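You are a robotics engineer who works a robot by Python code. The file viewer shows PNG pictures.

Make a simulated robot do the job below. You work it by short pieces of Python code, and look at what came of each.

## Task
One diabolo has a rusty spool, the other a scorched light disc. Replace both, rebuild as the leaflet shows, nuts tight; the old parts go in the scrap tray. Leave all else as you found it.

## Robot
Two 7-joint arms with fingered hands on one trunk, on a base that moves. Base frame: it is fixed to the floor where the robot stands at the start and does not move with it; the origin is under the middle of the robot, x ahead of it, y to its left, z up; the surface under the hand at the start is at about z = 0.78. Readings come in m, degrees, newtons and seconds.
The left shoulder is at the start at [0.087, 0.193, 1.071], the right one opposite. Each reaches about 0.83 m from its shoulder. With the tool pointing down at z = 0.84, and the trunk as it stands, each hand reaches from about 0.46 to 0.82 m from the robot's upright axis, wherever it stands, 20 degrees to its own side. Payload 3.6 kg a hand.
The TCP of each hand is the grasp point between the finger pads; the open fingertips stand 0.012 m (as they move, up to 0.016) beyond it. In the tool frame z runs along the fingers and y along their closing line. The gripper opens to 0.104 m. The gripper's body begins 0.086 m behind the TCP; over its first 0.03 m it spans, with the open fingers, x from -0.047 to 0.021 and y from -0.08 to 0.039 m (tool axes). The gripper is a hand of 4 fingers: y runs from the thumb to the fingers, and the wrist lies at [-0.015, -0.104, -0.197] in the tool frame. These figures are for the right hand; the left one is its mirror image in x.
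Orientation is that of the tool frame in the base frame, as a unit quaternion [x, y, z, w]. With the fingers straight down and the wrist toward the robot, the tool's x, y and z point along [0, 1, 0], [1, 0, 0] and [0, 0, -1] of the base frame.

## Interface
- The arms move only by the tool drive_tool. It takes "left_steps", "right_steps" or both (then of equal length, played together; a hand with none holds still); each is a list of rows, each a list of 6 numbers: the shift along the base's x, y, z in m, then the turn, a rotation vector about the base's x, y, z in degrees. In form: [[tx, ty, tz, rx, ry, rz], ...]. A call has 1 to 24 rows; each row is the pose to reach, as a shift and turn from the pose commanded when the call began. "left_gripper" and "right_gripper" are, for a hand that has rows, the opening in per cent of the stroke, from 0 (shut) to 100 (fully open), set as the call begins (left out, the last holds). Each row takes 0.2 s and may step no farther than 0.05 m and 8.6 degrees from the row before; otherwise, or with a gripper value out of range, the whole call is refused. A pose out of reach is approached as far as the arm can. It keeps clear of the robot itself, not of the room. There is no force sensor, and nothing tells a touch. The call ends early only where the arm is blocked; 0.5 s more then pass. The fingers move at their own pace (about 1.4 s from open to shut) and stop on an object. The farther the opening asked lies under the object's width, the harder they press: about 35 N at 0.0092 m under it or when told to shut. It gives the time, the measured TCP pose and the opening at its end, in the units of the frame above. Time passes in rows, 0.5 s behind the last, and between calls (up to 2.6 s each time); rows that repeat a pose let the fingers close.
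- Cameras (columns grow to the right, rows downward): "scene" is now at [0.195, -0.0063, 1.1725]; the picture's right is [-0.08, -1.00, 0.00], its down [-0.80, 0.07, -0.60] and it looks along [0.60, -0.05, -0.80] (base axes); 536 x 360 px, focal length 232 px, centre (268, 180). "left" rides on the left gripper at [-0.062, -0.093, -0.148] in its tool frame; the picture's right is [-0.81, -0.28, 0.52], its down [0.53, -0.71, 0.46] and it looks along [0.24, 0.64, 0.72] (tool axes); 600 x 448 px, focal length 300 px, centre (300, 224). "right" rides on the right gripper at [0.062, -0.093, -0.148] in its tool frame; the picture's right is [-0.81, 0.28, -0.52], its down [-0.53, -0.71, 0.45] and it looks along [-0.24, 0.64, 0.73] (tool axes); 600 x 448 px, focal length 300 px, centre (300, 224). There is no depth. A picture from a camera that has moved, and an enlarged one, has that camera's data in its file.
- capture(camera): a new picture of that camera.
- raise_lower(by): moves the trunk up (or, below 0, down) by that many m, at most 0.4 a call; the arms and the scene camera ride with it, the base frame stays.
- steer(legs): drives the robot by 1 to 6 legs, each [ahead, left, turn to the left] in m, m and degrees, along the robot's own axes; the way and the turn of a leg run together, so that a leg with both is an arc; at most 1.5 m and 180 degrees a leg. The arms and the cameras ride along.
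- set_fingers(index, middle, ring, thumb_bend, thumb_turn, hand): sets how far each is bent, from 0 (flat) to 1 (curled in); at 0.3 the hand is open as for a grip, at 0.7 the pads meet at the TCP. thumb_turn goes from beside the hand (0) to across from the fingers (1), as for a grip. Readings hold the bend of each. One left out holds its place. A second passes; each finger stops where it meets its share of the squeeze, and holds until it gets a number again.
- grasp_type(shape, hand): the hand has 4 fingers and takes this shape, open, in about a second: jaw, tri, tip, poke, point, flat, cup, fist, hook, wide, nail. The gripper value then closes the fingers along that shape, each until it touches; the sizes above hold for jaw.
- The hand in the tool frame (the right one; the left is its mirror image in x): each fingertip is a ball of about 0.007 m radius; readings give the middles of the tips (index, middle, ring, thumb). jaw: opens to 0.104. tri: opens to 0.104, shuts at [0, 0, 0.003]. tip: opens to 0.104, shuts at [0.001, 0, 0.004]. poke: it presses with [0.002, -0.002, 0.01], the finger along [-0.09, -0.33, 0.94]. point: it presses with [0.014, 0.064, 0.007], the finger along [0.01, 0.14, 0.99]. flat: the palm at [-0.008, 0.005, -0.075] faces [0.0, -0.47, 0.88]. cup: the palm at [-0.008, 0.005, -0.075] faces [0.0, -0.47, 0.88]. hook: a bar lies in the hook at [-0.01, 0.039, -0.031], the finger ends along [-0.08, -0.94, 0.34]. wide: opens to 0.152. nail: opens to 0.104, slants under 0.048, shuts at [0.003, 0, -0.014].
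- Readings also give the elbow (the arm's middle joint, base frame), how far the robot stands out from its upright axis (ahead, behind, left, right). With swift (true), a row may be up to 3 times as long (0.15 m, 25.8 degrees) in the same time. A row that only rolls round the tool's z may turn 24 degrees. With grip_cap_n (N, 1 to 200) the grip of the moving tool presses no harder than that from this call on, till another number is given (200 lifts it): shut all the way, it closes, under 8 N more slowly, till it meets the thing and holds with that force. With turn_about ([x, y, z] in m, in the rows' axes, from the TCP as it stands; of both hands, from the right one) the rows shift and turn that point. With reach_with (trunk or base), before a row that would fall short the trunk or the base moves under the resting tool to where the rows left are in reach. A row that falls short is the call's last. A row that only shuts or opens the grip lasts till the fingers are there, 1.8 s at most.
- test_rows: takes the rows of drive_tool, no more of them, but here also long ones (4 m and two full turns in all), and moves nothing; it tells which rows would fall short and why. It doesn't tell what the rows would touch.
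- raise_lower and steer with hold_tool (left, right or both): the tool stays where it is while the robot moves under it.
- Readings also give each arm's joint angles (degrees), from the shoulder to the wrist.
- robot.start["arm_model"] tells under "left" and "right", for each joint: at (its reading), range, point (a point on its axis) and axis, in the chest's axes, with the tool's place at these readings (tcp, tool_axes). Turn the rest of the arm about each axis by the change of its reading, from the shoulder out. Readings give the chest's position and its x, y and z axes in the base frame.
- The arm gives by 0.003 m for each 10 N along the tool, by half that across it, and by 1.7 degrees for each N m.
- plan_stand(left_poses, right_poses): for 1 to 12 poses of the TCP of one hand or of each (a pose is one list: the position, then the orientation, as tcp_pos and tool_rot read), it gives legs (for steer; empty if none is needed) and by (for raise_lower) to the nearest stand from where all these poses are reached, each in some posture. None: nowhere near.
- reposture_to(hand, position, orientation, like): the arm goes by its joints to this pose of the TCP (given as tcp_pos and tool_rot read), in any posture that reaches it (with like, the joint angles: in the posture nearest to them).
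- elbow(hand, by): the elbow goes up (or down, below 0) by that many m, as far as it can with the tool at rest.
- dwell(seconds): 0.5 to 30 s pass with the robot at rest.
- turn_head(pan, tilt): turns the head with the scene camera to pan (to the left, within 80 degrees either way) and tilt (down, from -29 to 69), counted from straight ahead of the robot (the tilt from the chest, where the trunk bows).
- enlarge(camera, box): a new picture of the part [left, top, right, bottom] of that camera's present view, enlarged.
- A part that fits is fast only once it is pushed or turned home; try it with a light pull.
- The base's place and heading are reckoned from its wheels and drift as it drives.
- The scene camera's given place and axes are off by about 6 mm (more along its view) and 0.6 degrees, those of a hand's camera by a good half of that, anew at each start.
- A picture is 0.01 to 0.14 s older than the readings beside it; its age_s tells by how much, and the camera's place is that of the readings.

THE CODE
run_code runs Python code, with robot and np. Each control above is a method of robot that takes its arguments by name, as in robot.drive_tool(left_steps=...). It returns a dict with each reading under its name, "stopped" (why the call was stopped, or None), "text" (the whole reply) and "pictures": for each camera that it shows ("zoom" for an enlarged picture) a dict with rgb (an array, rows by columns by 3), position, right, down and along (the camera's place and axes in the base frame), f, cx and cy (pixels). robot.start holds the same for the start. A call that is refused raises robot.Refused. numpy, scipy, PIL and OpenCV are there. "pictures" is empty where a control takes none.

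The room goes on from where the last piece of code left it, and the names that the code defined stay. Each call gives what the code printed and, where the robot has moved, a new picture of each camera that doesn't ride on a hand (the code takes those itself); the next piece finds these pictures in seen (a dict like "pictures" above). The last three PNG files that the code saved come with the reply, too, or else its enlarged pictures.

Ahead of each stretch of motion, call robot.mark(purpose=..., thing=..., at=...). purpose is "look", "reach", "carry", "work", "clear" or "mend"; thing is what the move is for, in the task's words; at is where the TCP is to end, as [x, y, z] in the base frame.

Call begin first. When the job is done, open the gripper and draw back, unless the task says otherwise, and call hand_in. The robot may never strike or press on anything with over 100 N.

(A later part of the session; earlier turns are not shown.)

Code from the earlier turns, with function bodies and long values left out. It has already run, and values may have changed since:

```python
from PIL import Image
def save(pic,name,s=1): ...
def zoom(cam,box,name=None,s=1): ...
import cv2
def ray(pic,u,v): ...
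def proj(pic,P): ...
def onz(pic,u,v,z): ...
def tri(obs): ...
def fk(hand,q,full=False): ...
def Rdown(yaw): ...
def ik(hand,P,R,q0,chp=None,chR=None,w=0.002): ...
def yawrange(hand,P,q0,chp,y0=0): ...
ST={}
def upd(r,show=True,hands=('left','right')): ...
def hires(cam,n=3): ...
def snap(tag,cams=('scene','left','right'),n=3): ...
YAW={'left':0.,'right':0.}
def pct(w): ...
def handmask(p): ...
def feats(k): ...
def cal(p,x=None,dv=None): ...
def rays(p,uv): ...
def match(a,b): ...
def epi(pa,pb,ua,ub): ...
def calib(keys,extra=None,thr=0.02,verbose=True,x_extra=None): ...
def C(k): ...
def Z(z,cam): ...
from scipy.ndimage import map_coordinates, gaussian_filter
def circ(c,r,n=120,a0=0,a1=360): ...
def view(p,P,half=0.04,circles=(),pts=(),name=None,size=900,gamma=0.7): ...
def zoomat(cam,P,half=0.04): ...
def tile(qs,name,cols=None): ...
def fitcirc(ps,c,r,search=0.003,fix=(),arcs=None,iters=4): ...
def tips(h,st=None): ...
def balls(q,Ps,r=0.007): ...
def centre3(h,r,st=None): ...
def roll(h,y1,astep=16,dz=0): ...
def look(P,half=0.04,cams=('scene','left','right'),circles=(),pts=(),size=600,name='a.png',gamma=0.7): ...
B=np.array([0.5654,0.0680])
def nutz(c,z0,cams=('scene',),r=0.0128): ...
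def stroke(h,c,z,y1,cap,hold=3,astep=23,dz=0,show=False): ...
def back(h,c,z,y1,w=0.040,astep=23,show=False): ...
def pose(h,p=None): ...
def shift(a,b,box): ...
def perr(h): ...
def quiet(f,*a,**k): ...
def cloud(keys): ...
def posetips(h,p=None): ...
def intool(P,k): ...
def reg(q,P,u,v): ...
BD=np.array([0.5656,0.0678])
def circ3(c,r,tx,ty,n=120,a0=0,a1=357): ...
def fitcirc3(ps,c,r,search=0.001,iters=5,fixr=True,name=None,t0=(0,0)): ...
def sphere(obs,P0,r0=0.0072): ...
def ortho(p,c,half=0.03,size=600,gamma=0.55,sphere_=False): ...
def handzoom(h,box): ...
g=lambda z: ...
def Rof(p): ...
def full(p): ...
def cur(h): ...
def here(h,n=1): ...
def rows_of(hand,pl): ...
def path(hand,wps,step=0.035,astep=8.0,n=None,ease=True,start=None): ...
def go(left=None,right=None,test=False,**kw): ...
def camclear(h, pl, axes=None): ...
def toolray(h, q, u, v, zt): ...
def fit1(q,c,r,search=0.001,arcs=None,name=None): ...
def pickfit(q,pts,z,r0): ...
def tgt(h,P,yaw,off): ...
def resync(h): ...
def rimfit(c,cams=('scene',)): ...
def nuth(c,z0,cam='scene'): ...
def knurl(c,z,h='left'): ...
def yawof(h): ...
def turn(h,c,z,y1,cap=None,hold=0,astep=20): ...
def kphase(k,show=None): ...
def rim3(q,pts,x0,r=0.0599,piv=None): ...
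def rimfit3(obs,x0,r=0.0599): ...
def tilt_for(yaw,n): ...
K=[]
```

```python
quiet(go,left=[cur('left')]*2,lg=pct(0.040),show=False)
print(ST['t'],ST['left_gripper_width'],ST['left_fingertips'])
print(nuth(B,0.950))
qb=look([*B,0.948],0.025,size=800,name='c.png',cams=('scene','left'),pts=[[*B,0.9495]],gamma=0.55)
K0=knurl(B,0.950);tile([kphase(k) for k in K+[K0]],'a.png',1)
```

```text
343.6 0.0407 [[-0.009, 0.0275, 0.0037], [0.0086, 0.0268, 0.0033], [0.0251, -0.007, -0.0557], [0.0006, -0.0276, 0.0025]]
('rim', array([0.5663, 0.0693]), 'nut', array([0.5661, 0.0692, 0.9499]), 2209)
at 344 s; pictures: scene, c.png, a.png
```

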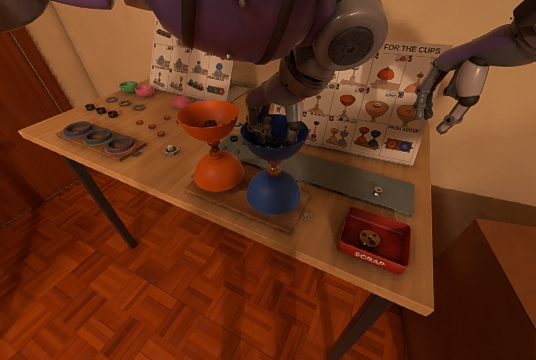

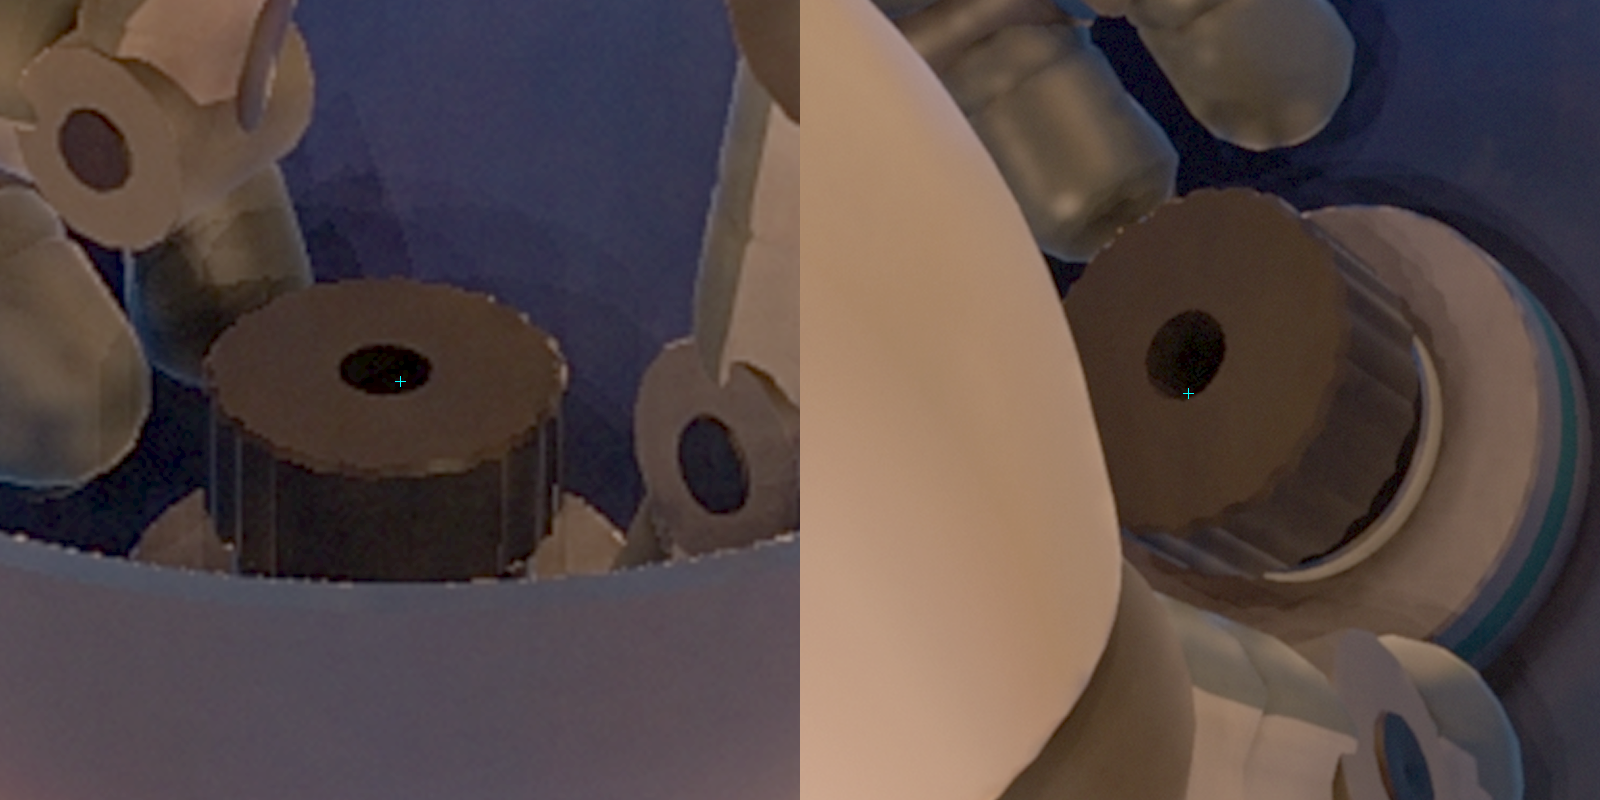

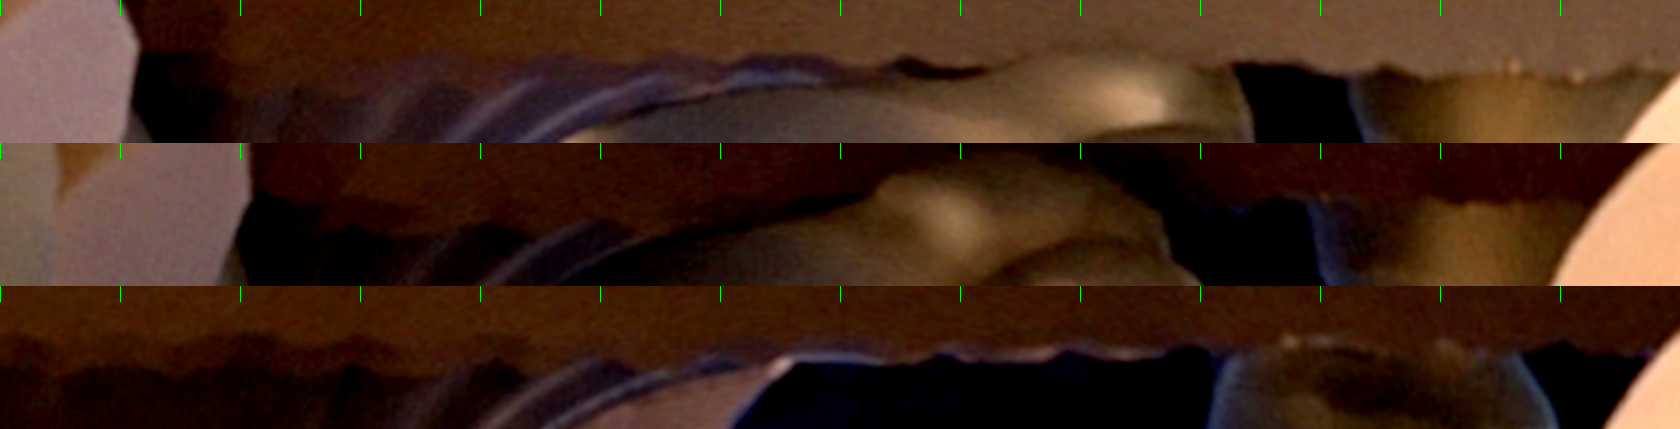

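```python
def sc_knurl(c,z):
    return look([*c,z-0.004],0.017,size=800,name='c.png',cams=('scene',),gamma=0.45)[0]
s0=sc_knurl(B,0.95)
turn('left',BD,0.9476,32.5,cap=12,hold=3,astep=12)
quiet(go,left=[cur('left')]*2,lg=pct(0.040),show=False)
print(nuth(B,0.950))
K1=knurl(B,0.950);tile([kphase(k) for k in [K0,K1]],'a.png',1);tile([K0,K1],'b.png')
s1=sc_knurl(B,0.95);tile([s0,s1],'c.png')
```

```text
345.7 yaw 32.5 32.5 [0.5649, 0.0663, 0.9477] 0.0196 [-0.0093, 0.0139, 0.0035] [0.0092, 0.0157, 0.0038] [-0.0022, -0.018, 0.0028]
('rim', array([0.5654, 0.0683]), 'nut', array([0.5654, 0.0685, 0.9501]), 2207)
at 347 s; pictures: scene, a.png, b.png, c.png
```

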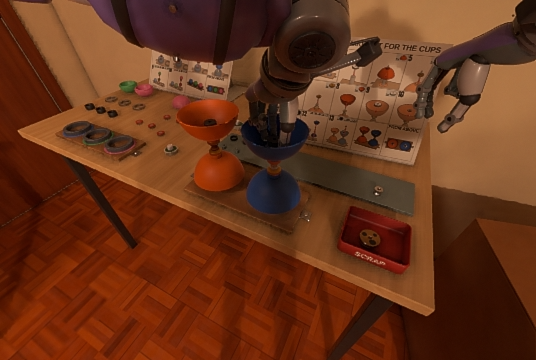

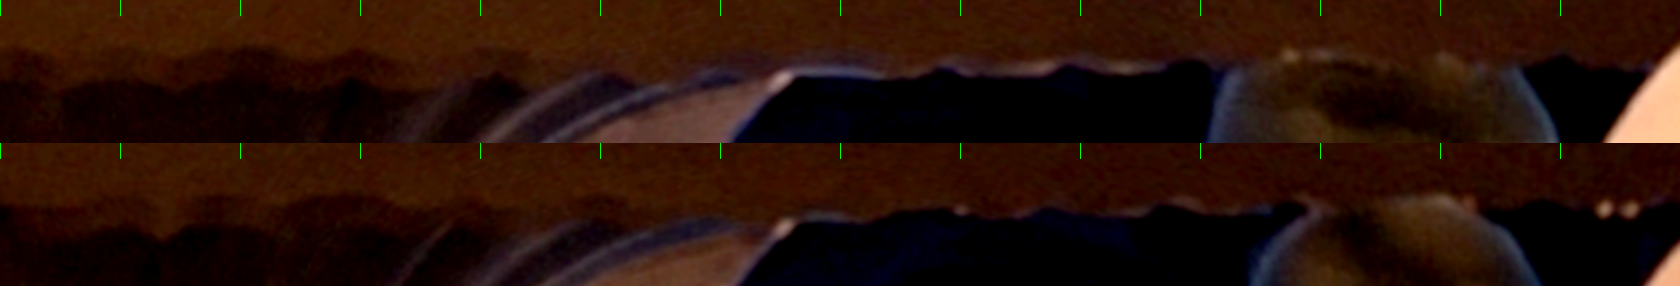

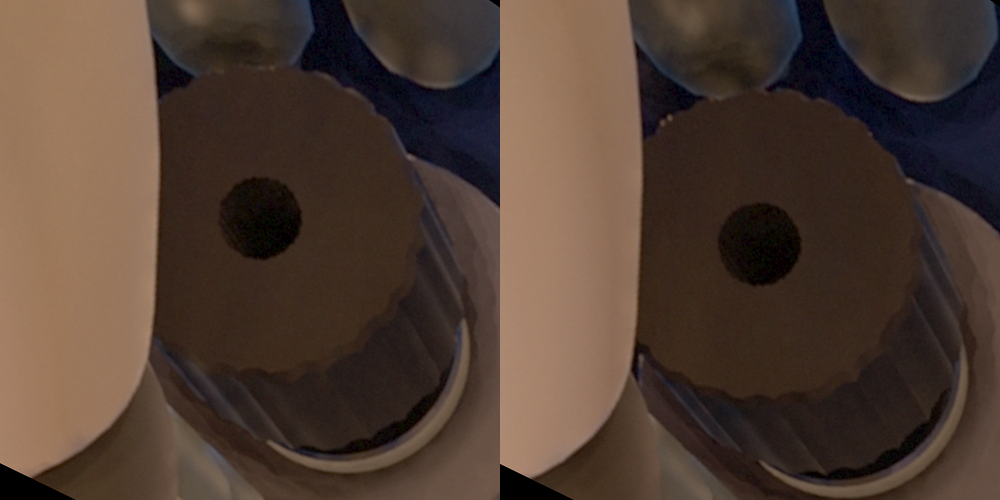

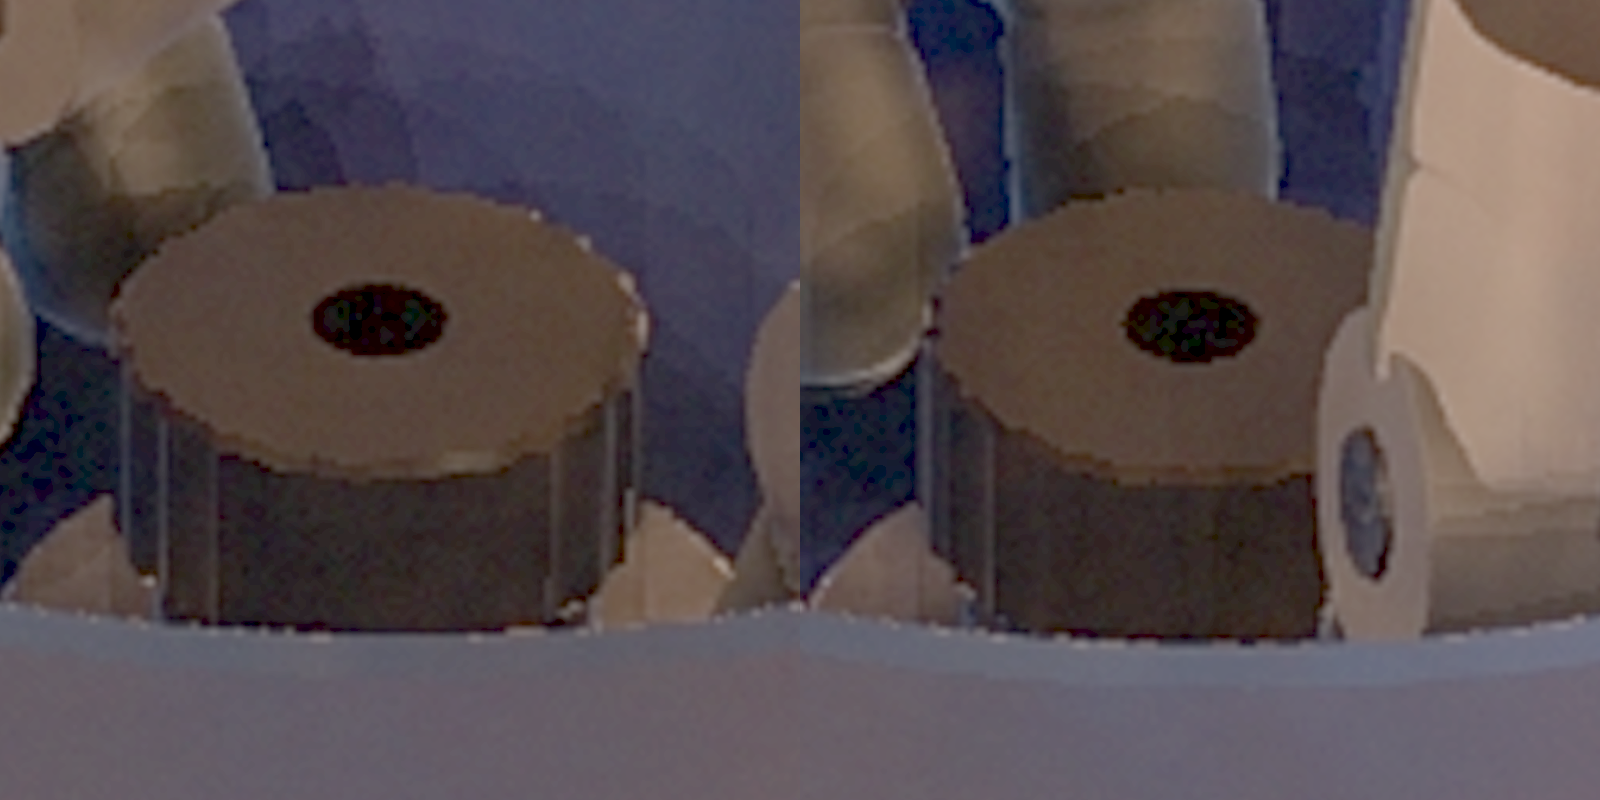

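```python
turn('left',BD,0.9476,-5,cap=12,hold=3,astep=13)
quiet(go,left=[cur('left')]*2,lg=pct(0.040),show=False)
print(nuth(B,0.950))
K2=knurl(B,0.950);tile([kphase(k) for k in [K0,K1,K2]],'a.png',1);tile([K0,K1,K2],'b.png')
s2=sc_knurl(B,0.95);tile([s1,s2],'c.png')
```

```text
349.6 yaw -5 -4.9 [0.5665, 0.0664, 0.949] 0.0174 [-0.0078, 0.0148, 0.004] [0.0089, 0.0145, 0.0038] [-0.0025, -0.0184, 0.0031]
('rim', array([0.567 , 0.0686]), 'nut', array([0.5675, 0.0624, 0.9505]), 12667)
at 351 s; pictures: scene, a.png, b.png, c.png
```

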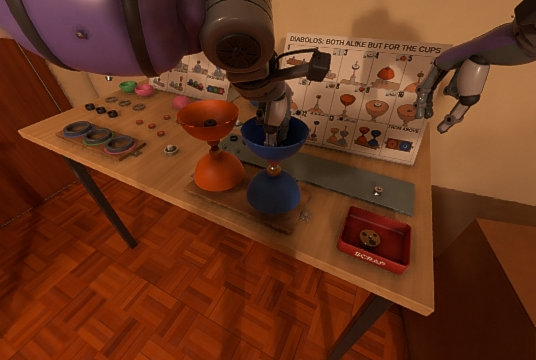

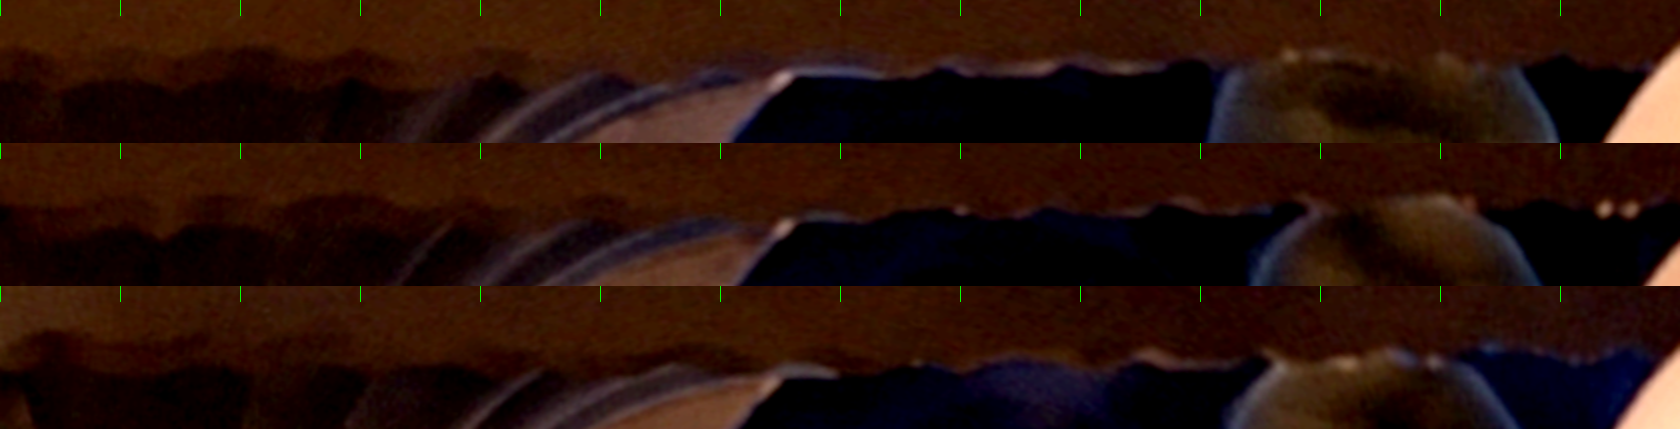

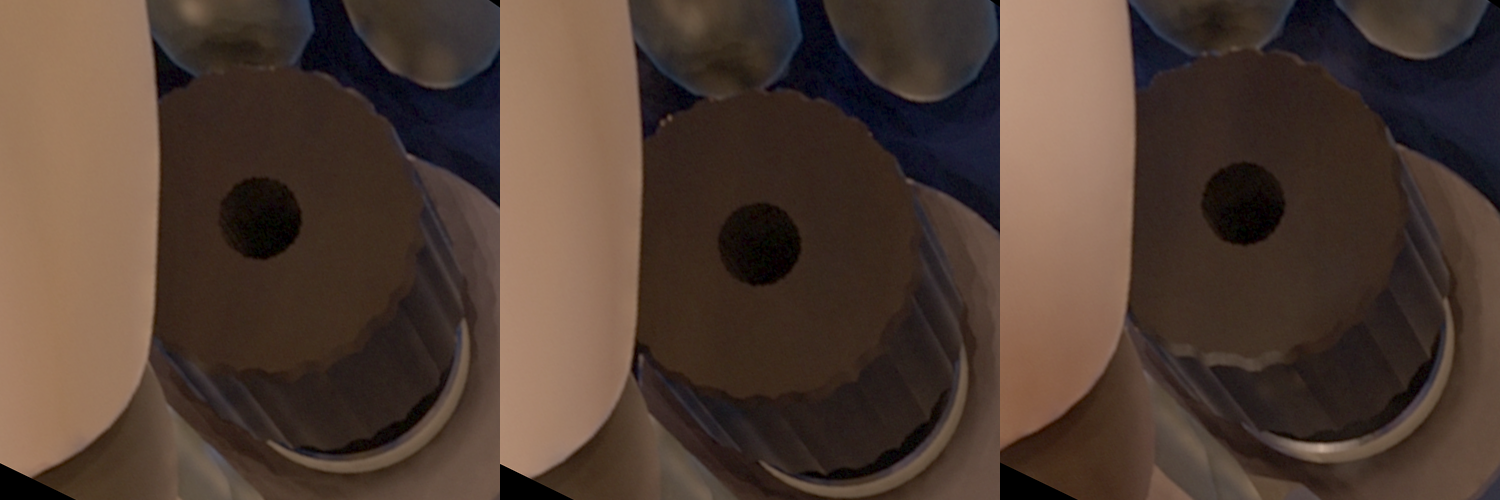

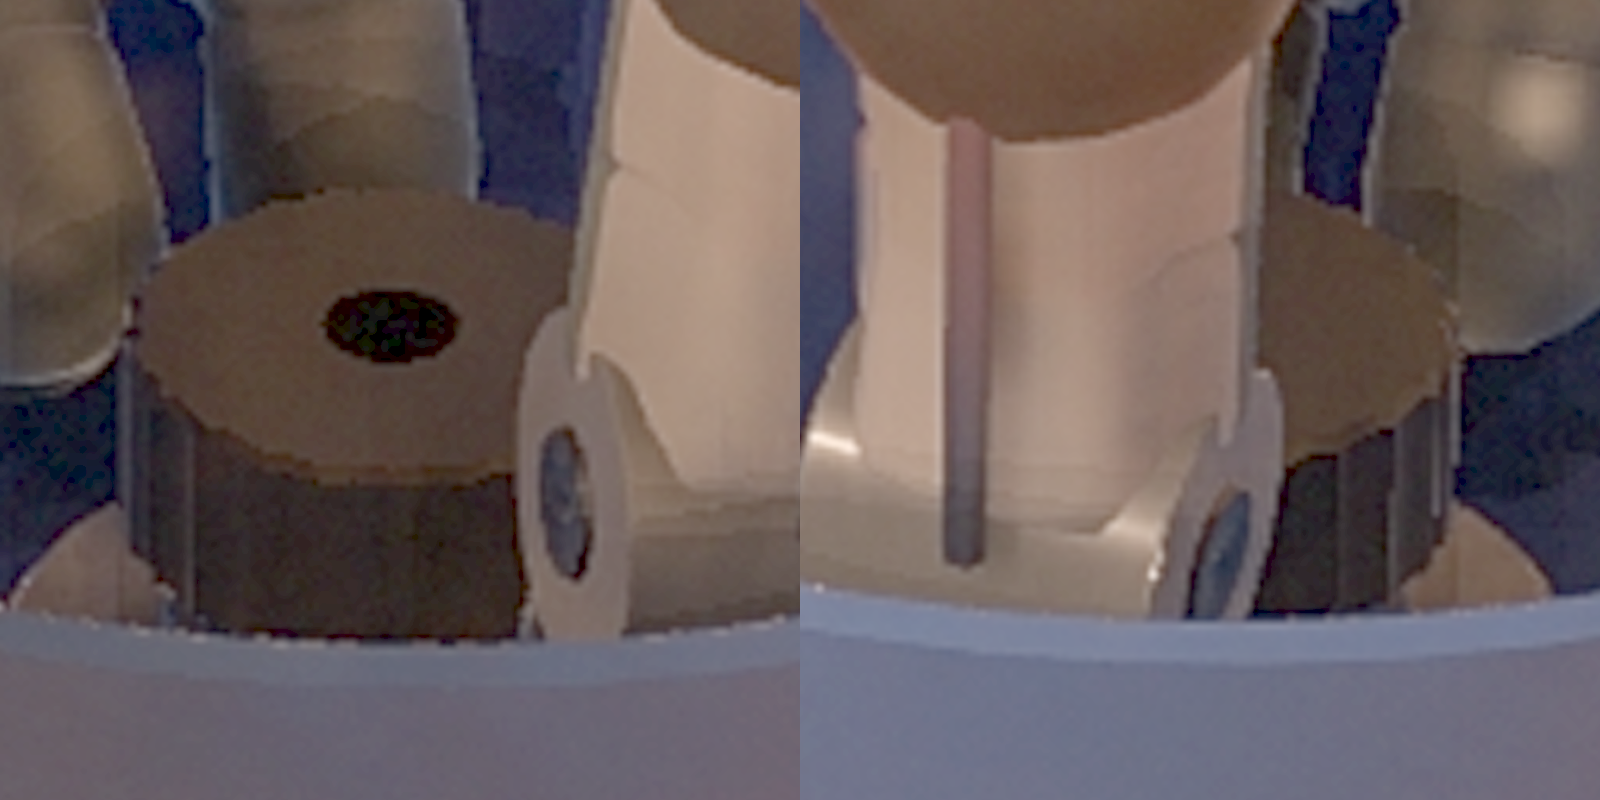

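```python
def kpol(k,a0=-110,a1=100,r0=140,r1=200):
    im=k['ov'].astype(float);g_=gaussian_filter(im.sum(2),2)
    sub=g_[140:330,180:340];m=sub<(np.percentile(sub,5)+np.median(sub))/2+3
    n_,lab=cv2.connectedComponents(m.astype(np.uint8));kk=np.bincount(lab.ravel())[1:].argmax()+1
    vv,uu=np.nonzero(lab==kk);cu,cv_=(uu.min()+uu.max())/2+180,(vv.min()+vv.max())/2+140
    a=np.radians(np.arange(a0,a1,0.125));rr=np.arange(r0,r1,0.25)
    A,RR=np.meshgrid(a,rr);U=cu+RR*np.cos(A);Vv=cv_-RR*np.sin(A)
    f=gaussian_filter(im,(1.3,1.3,0)).astype(np.float32)
    pol=cv2.remap(f,U.astype(np.float32),Vv.astype(np.float32),cv2.INTER_CUBIC)
    ref=np.median(pol[:15],axis=0);ref=gaussian_filter(ref,(30,0))
    pol=np.clip(128+(pol-ref[None])*9,0,255).astype(np.uint8)
    for d in range(a0+5,a1,15): cv2.line(pol,(int((d-a0)*8),0),(int((d-a0)*8),15),(0,255,0),1)
    return {'ov':pol}
tile([kpol(k) for k in [K0,K1,K2]],'a.png',1)
```

```text
at 351 s; pictures: a.png
```

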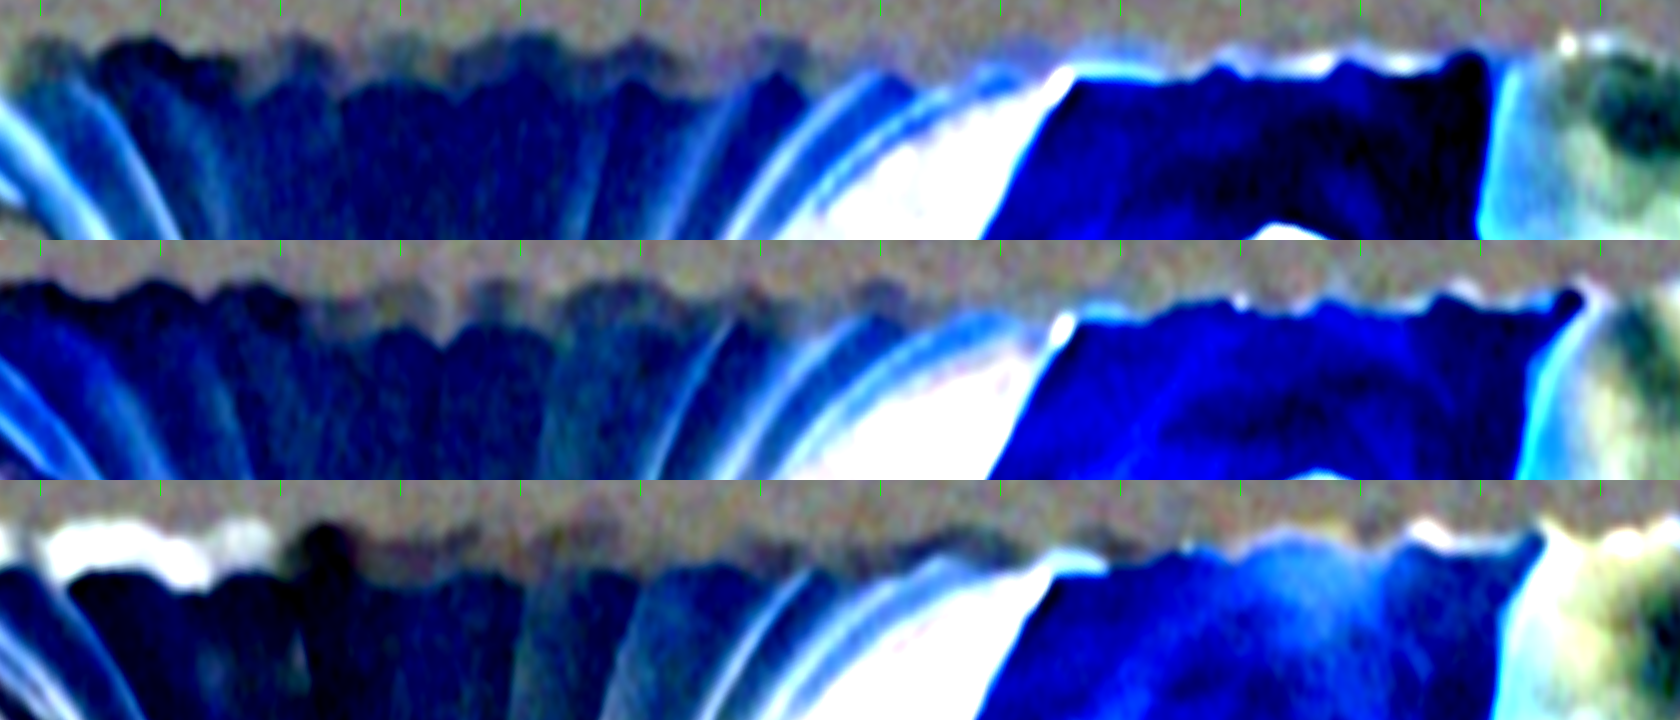

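```python
def waist(c): return look([*c,0.882],0.02,size=800,name='c.png',cams=('scene',),gamma=0.7)[0]
w0=waist(B)
turn('left',BD,0.9476,-42.5,cap=12,hold=3,astep=13)
Kg=knurl(B,0.950);w1=waist(B)
quiet(go,left=[cur('left')]*2,lg=pct(0.040),show=False)
print(nuth(B,0.950))
K3=knurl(B,0.950);tile([kpol(k) for k in [K2,Kg,K3]],'a.png',1)
w2=waist(B);tile([w0,w2],'c.png')
```

```text
353.7 yaw -42.5 -42.4 [0.5661, 0.0668, 0.9487] 0.0173 [-0.0095, 0.0136, 0.0032] [0.0084, 0.0155, 0.0036] [-0.0025, -0.0181, 0.0027]
('rim', array([0.5666, 0.0671]), 'nut', array([0.5663, 0.0678, 0.9499]), 2283)
at 355 s; pictures: scene, a.png, c.png
```

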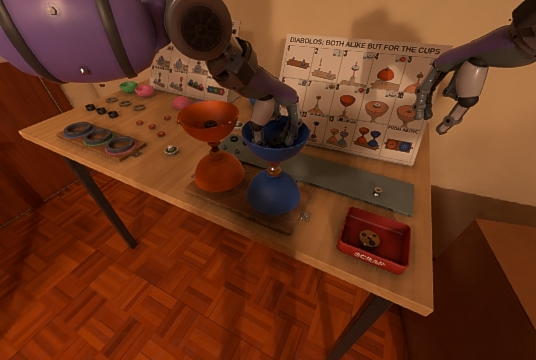

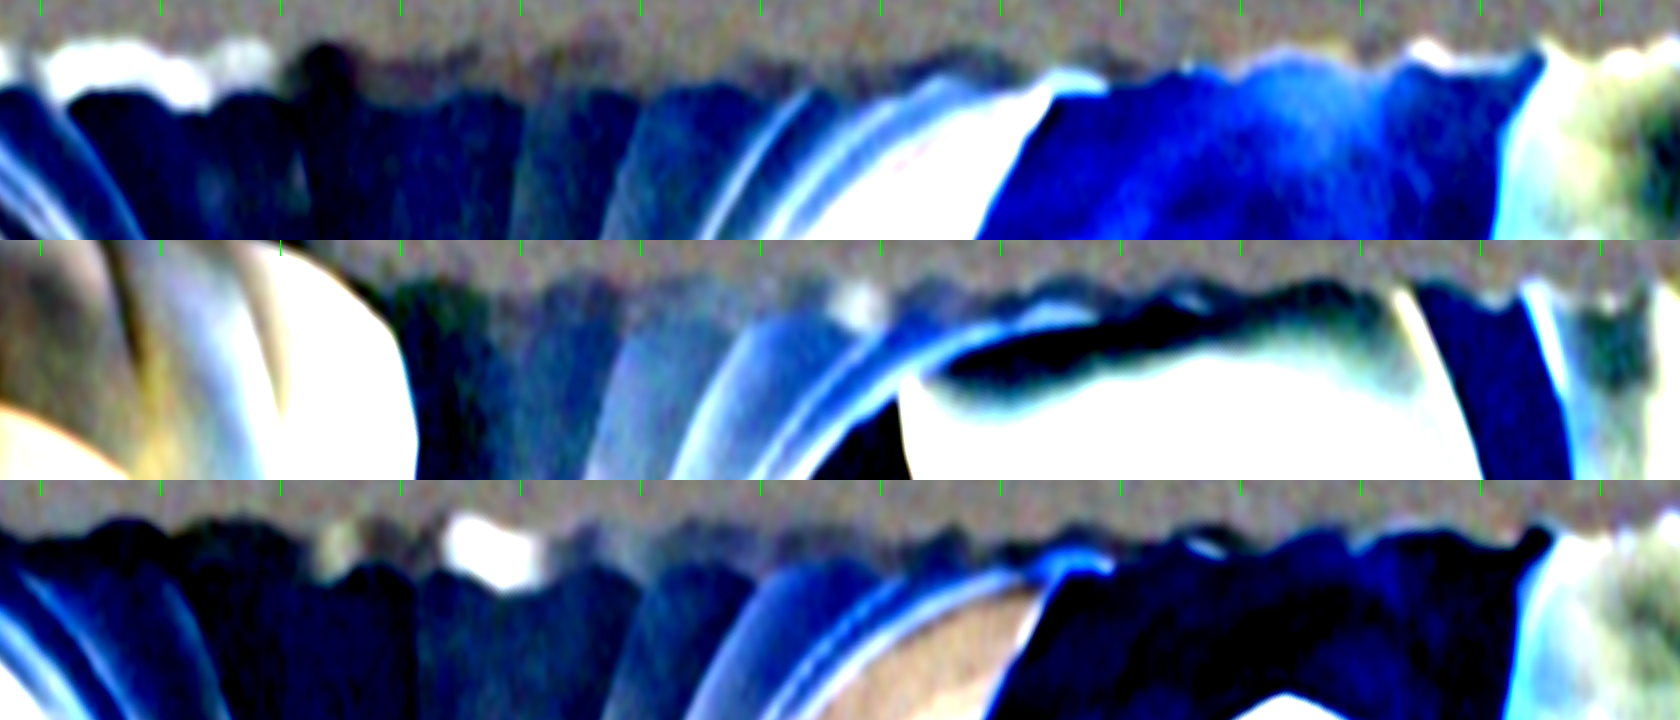

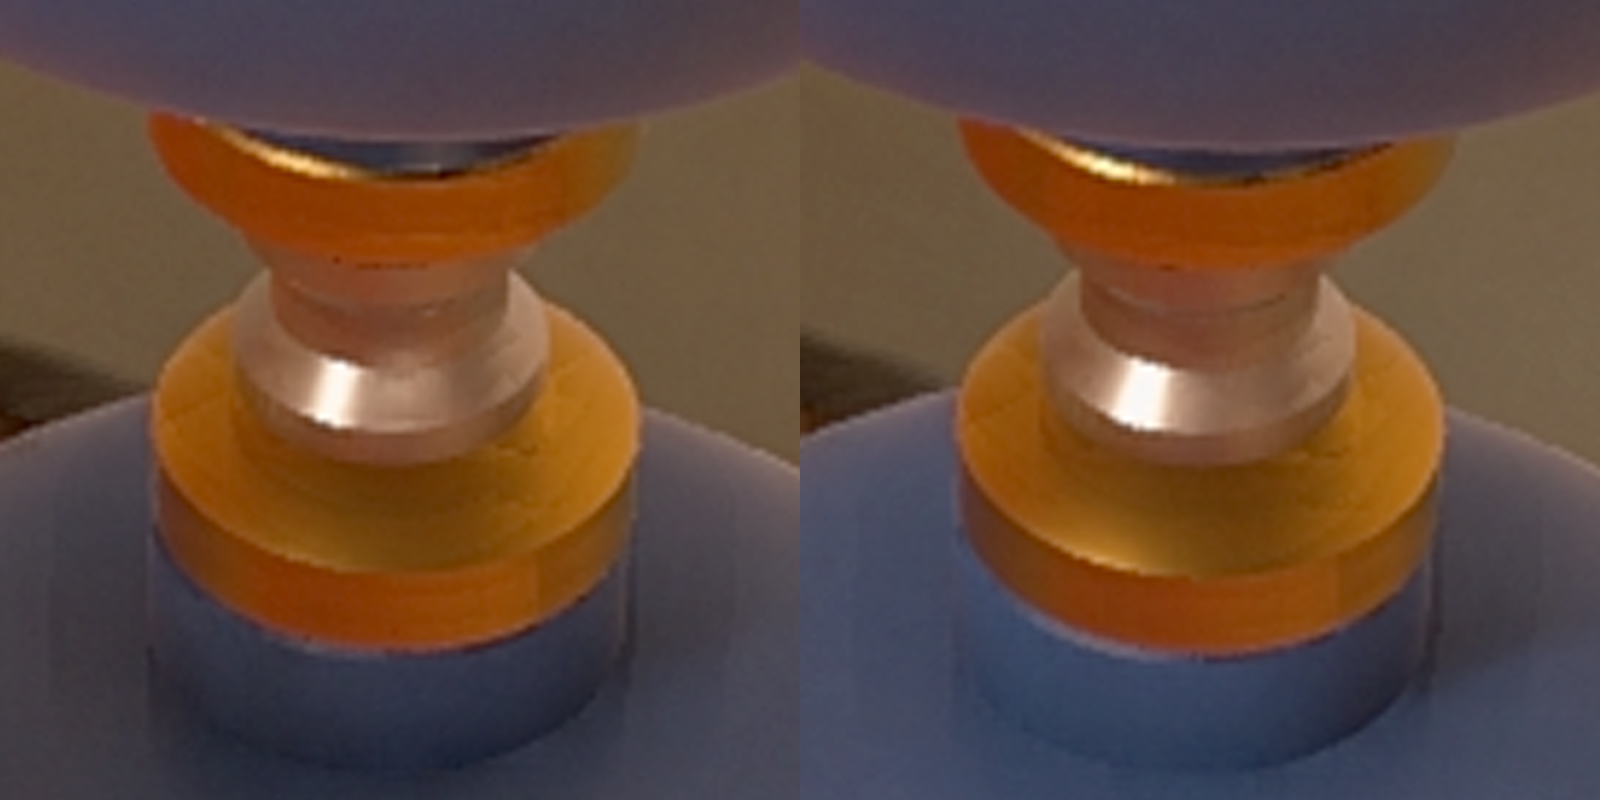

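```python
def kedge(k,a0=-105,a1=75):
    im=k['ov'].astype(float);g_=gaussian_filter(im.sum(2),2)
    sub=g_[140:330,180:340];m=sub<(np.percentile(sub,5)+np.median(sub))/2+3
    n_,lab=cv2.connectedComponents(m.astype(np.uint8));kk=np.bincount(lab.ravel())[1:].argmax()+1
    vv,uu=np.nonzero(lab==kk);cu,cv_=uu.mean()+180,vv.mean()+140
    a=np.arange(a0,a1,0.25);rr=np.arange(138,175,0.25)
    A,RR=np.meshgrid(np.radians(a),rr);U=cu+RR*np.cos(A);Vv=cv_-RR*np.sin(A)
    f=gaussian_filter(im,(1.2,1.2,0)).astype(np.float32)
    pol=cv2.remap(f,U.astype(np.float32),Vv.astype(np.float32),cv2.INTER_CUBIC)
    # outer edge: blue minus red rises from the top face to the side / background
    br=pol[...,2]-pol[...,0];ref=gaussian_filter(np.median(br[:20],axis=0),20);far=gaussian_filter(np.median(br[-25:],axis=0),2)
    fr=np.clip((br-ref)/np.maximum(far-ref,4),0,1);e=(1-fr).sum(0)*0.25
    e=gaussian_filter(e,1.5)-gaussian_filter(e,45)
    return a,np.clip(e,-4,4)
import matplotlib;matplotlib.use('Agg');import matplotlib.pyplot as plt
fig,ax=plt.subplots(4,1,figsize=(16,10))
for i,(k,yw) in enumerate(zip([K0,K1,K2,K3],[55,32.5,-5,-42.5])):
    a,e=kedge(k);ax[i].plot(a,e);ax[i].set_xticks(np.arange(-105,76,5));ax[i].grid()
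    z=[np.sum(e*np.exp(-1j*n*np.radians(a)))/len(a)*2 for n in(16,24,32,40,48)]
    print(yw,[(n,round(abs(v),2),round((-np.degrees(np.angle(v))/n+yw)%(360/n),1)) for n,v in zip((16,24,32,40,48),z)])
plt.tight_layout();plt.savefig('a.png')
```

```text
Traceback (most recent call last):
  File "code157", line 15, in <module>
    import matplotlib;matplotlib.use('Agg');import matplotlib.pyplot as plt
    ^^^^^^^^^^^^^^^^^
ModuleNotFoundError: No module named 'matplotlib'
at 355 s; pictures: none, as the robot has not moved
```

```python
def kplot(Ks,yws,name='a.png'):
    ims=[]
    for k,yw in zip(Ks,yws):
        a,e=kedge(k);im=np.full((220,1440,3),255,np.uint8)
        for d in range(-105,76,15): cv2.line(im,((d+105)*8,0),((d+105)*8,220),(200,200,200),1)
        cv2.polylines(im,[np.c_[(a+105)*8,110-e*25].astype(np.int32)],False,(0,0,200),2);ims.append(im)
        z=[np.sum(e*np.exp(-1j*n*np.radians(a)))/len(a)*2 for n in(16,24,32,40,48)]
        print(yw,[(n,round(float(abs(v)),2),round(float((-np.degrees(np.angle(v))/n+yw)%(360/n)),1)) for n,v in zip((16,24,32,40,48),z)])
    Image.fromarray(np.vstack(ims)).save(name)
kplot([K0,K1,K2,K3],[55,32.5,-5,-42.5])
```

```text
55 [(16, 0.28, 3.9), (24, 2.34, 2.2), (32, 0.09, 0.4), (40, 0.46, 3.9), (48, 0.21, 3.4)]
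32.5 [(16, 0.76, 12.5), (24, 1.99, 8.0), (32, 0.16, 3.0), (40, 0.39, 0.2), (48, 0.29, 0.8)]
-5 [(16, 0.68, 15.8), (24, 1.39, 10.8), (32, 0.19, 0.6), (40, 0.41, 2.1), (48, 0.16, 2.7)]
-42.5 [(16, 0.64, 3.2), (24, 1.76, 3.9), (32, 0.21, 9.8), (40, 0.48, 6.6), (48, 0.07, 3.5)]
at 355 s; pictures: a.png
```

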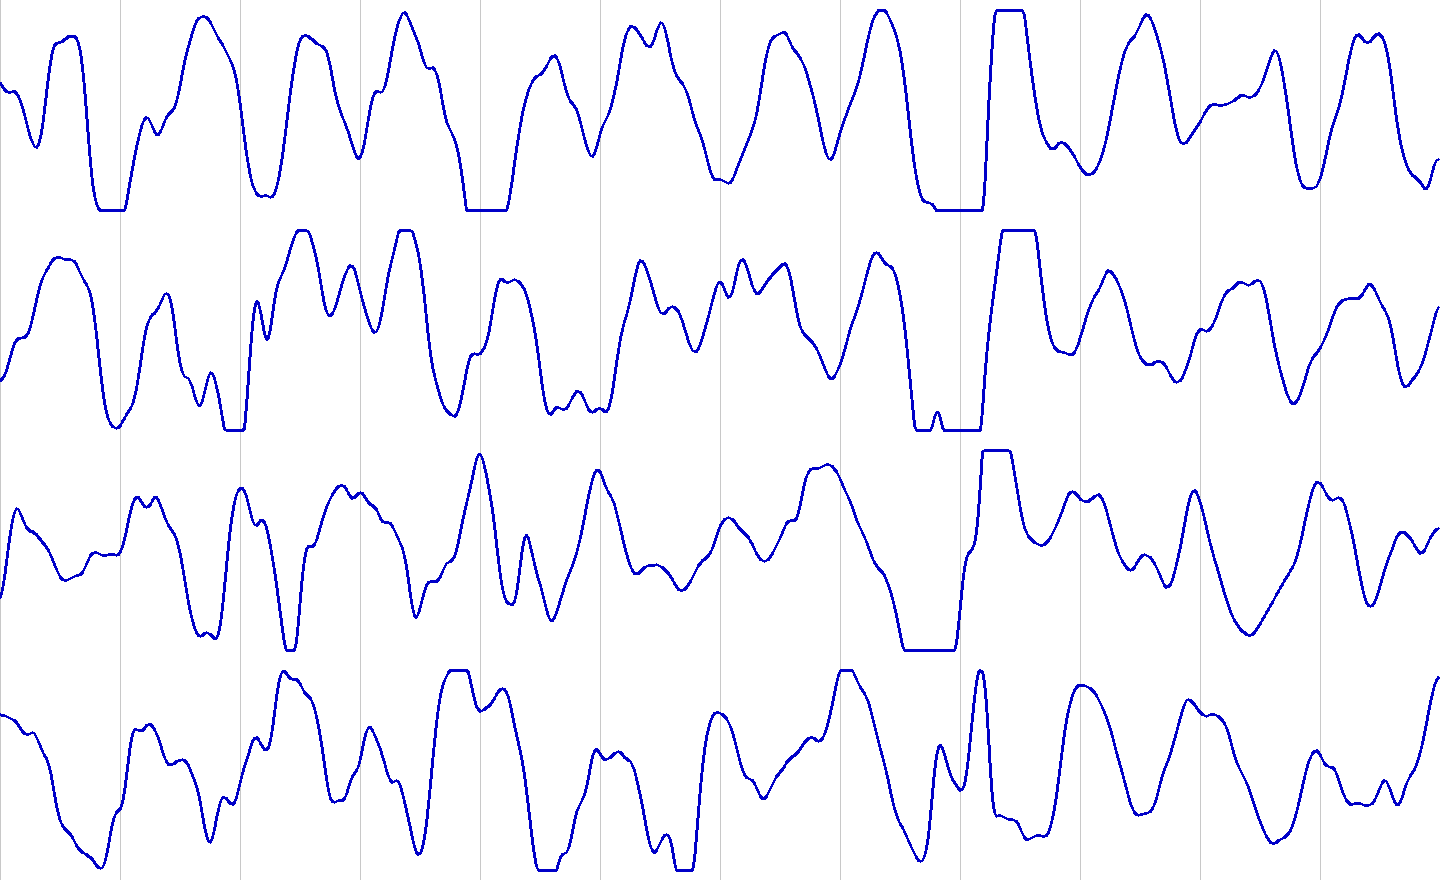

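```python
def kph(k,yw,a0=-70,a1=100):
    a,e=kedge(k,a0,a1)
    m=(a<-5)|(a>70) if False else np.ones_like(a,bool)
    v=np.sum((e*np.exp(-1j*24*np.radians(a)))[m])/m.sum()*2
    return round(float((-np.degrees(np.angle(v))/24+yw)%15),1),round(float(abs(v)),2)
def tighten(c,z,ztop,cap,steps,da=10,wmin=0.0135):
    Ks=[];h='left'
    turn(h,c,z,YAW[h],cap=cap,hold=2);Ks.append(knurl(c,ztop));print('   phase',kph(Ks[-1],YAW[h],-70,-8))
    for i in range(steps):
        if ST['left_gripper_width']<wmin or ST['left_fingertips'][3][0]<-0.0042: print('sinking');break
        turn(h,c,z,YAW[h]-da);Ks.append(knurl(c,ztop));print('   phase',kph(Ks[-1],YAW[h],-70,-8))
    quiet(go,left=[cur(h)]*2,lg=pct(0.040),show=False)
    Ks.append(knurl(c,ztop));print('open phase',kph(Ks[-1],YAW[h],-70,-8),kph(Ks[-1],YAW[h],-105,75))
    return Ks
print(kph(K3,-42.5,-70,-8),kph(K3,-42.5,-105,75))
Ks=tighten(BD,0.9476,0.950,20,4)
tile([kpol(k) for k in [K3]+Ks],'a.png',1);print(nuth(B,0.95))
```

```text
(3.5, 1.68) (3.9, 1.76)
357.0 yaw -42.5 -42.5 [0.5656, 0.0666, 0.9477] 0.0164 [-0.0093, 0.0141, 0.0041] [0.0084, 0.0141, 0.0048] [-0.0004, -0.0175, 0.0028]
   phase (3.8, 1.33)
357.7 yaw -52.5 -52.7 [0.5657, 0.0667, 0.9476] 0.0164 [-0.0093, 0.0141, 0.0041] [0.0089, 0.0143, 0.0026] [-0.0016, -0.0183, 0.0025]
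   phase (0.5, 2.24)
358.6 yaw -62.5 -62.3 [0.566, 0.067, 0.9476] 0.0151 [-0.0093, 0.0141, 0.0041] [0.0089, 0.0143, 0.0026] [-0.0035, -0.0165, 0.0035]
   phase (9.9, 1.43)
359.5 yaw -72.5 -72.5 [0.5655, 0.0672, 0.9476] 0.015 [-0.0093, 0.0141, 0.0041] [0.0089, 0.0143, 0.0026] [-0.0015, -0.0174, 0.0031]
   phase (13.1, 0.76)
360.1 yaw -82.5 -82.3 [0.5655, 0.0671, 0.9476] 0.0152 [-0.0093, 0.0141, 0.0041] [0.0095, 0.0136, 0.003] [-0.0013, -0.0177, 0.0029]
   phase (5.3, 1.49)
open phase (10.3, 0.89) (11.3, 1.47)
('rim', array([0.5656, 0.0672]), 'nut', array([0.5654, 0.0682, 0.9499]), 2274)
at 362 s; pictures: scene, a.png
```

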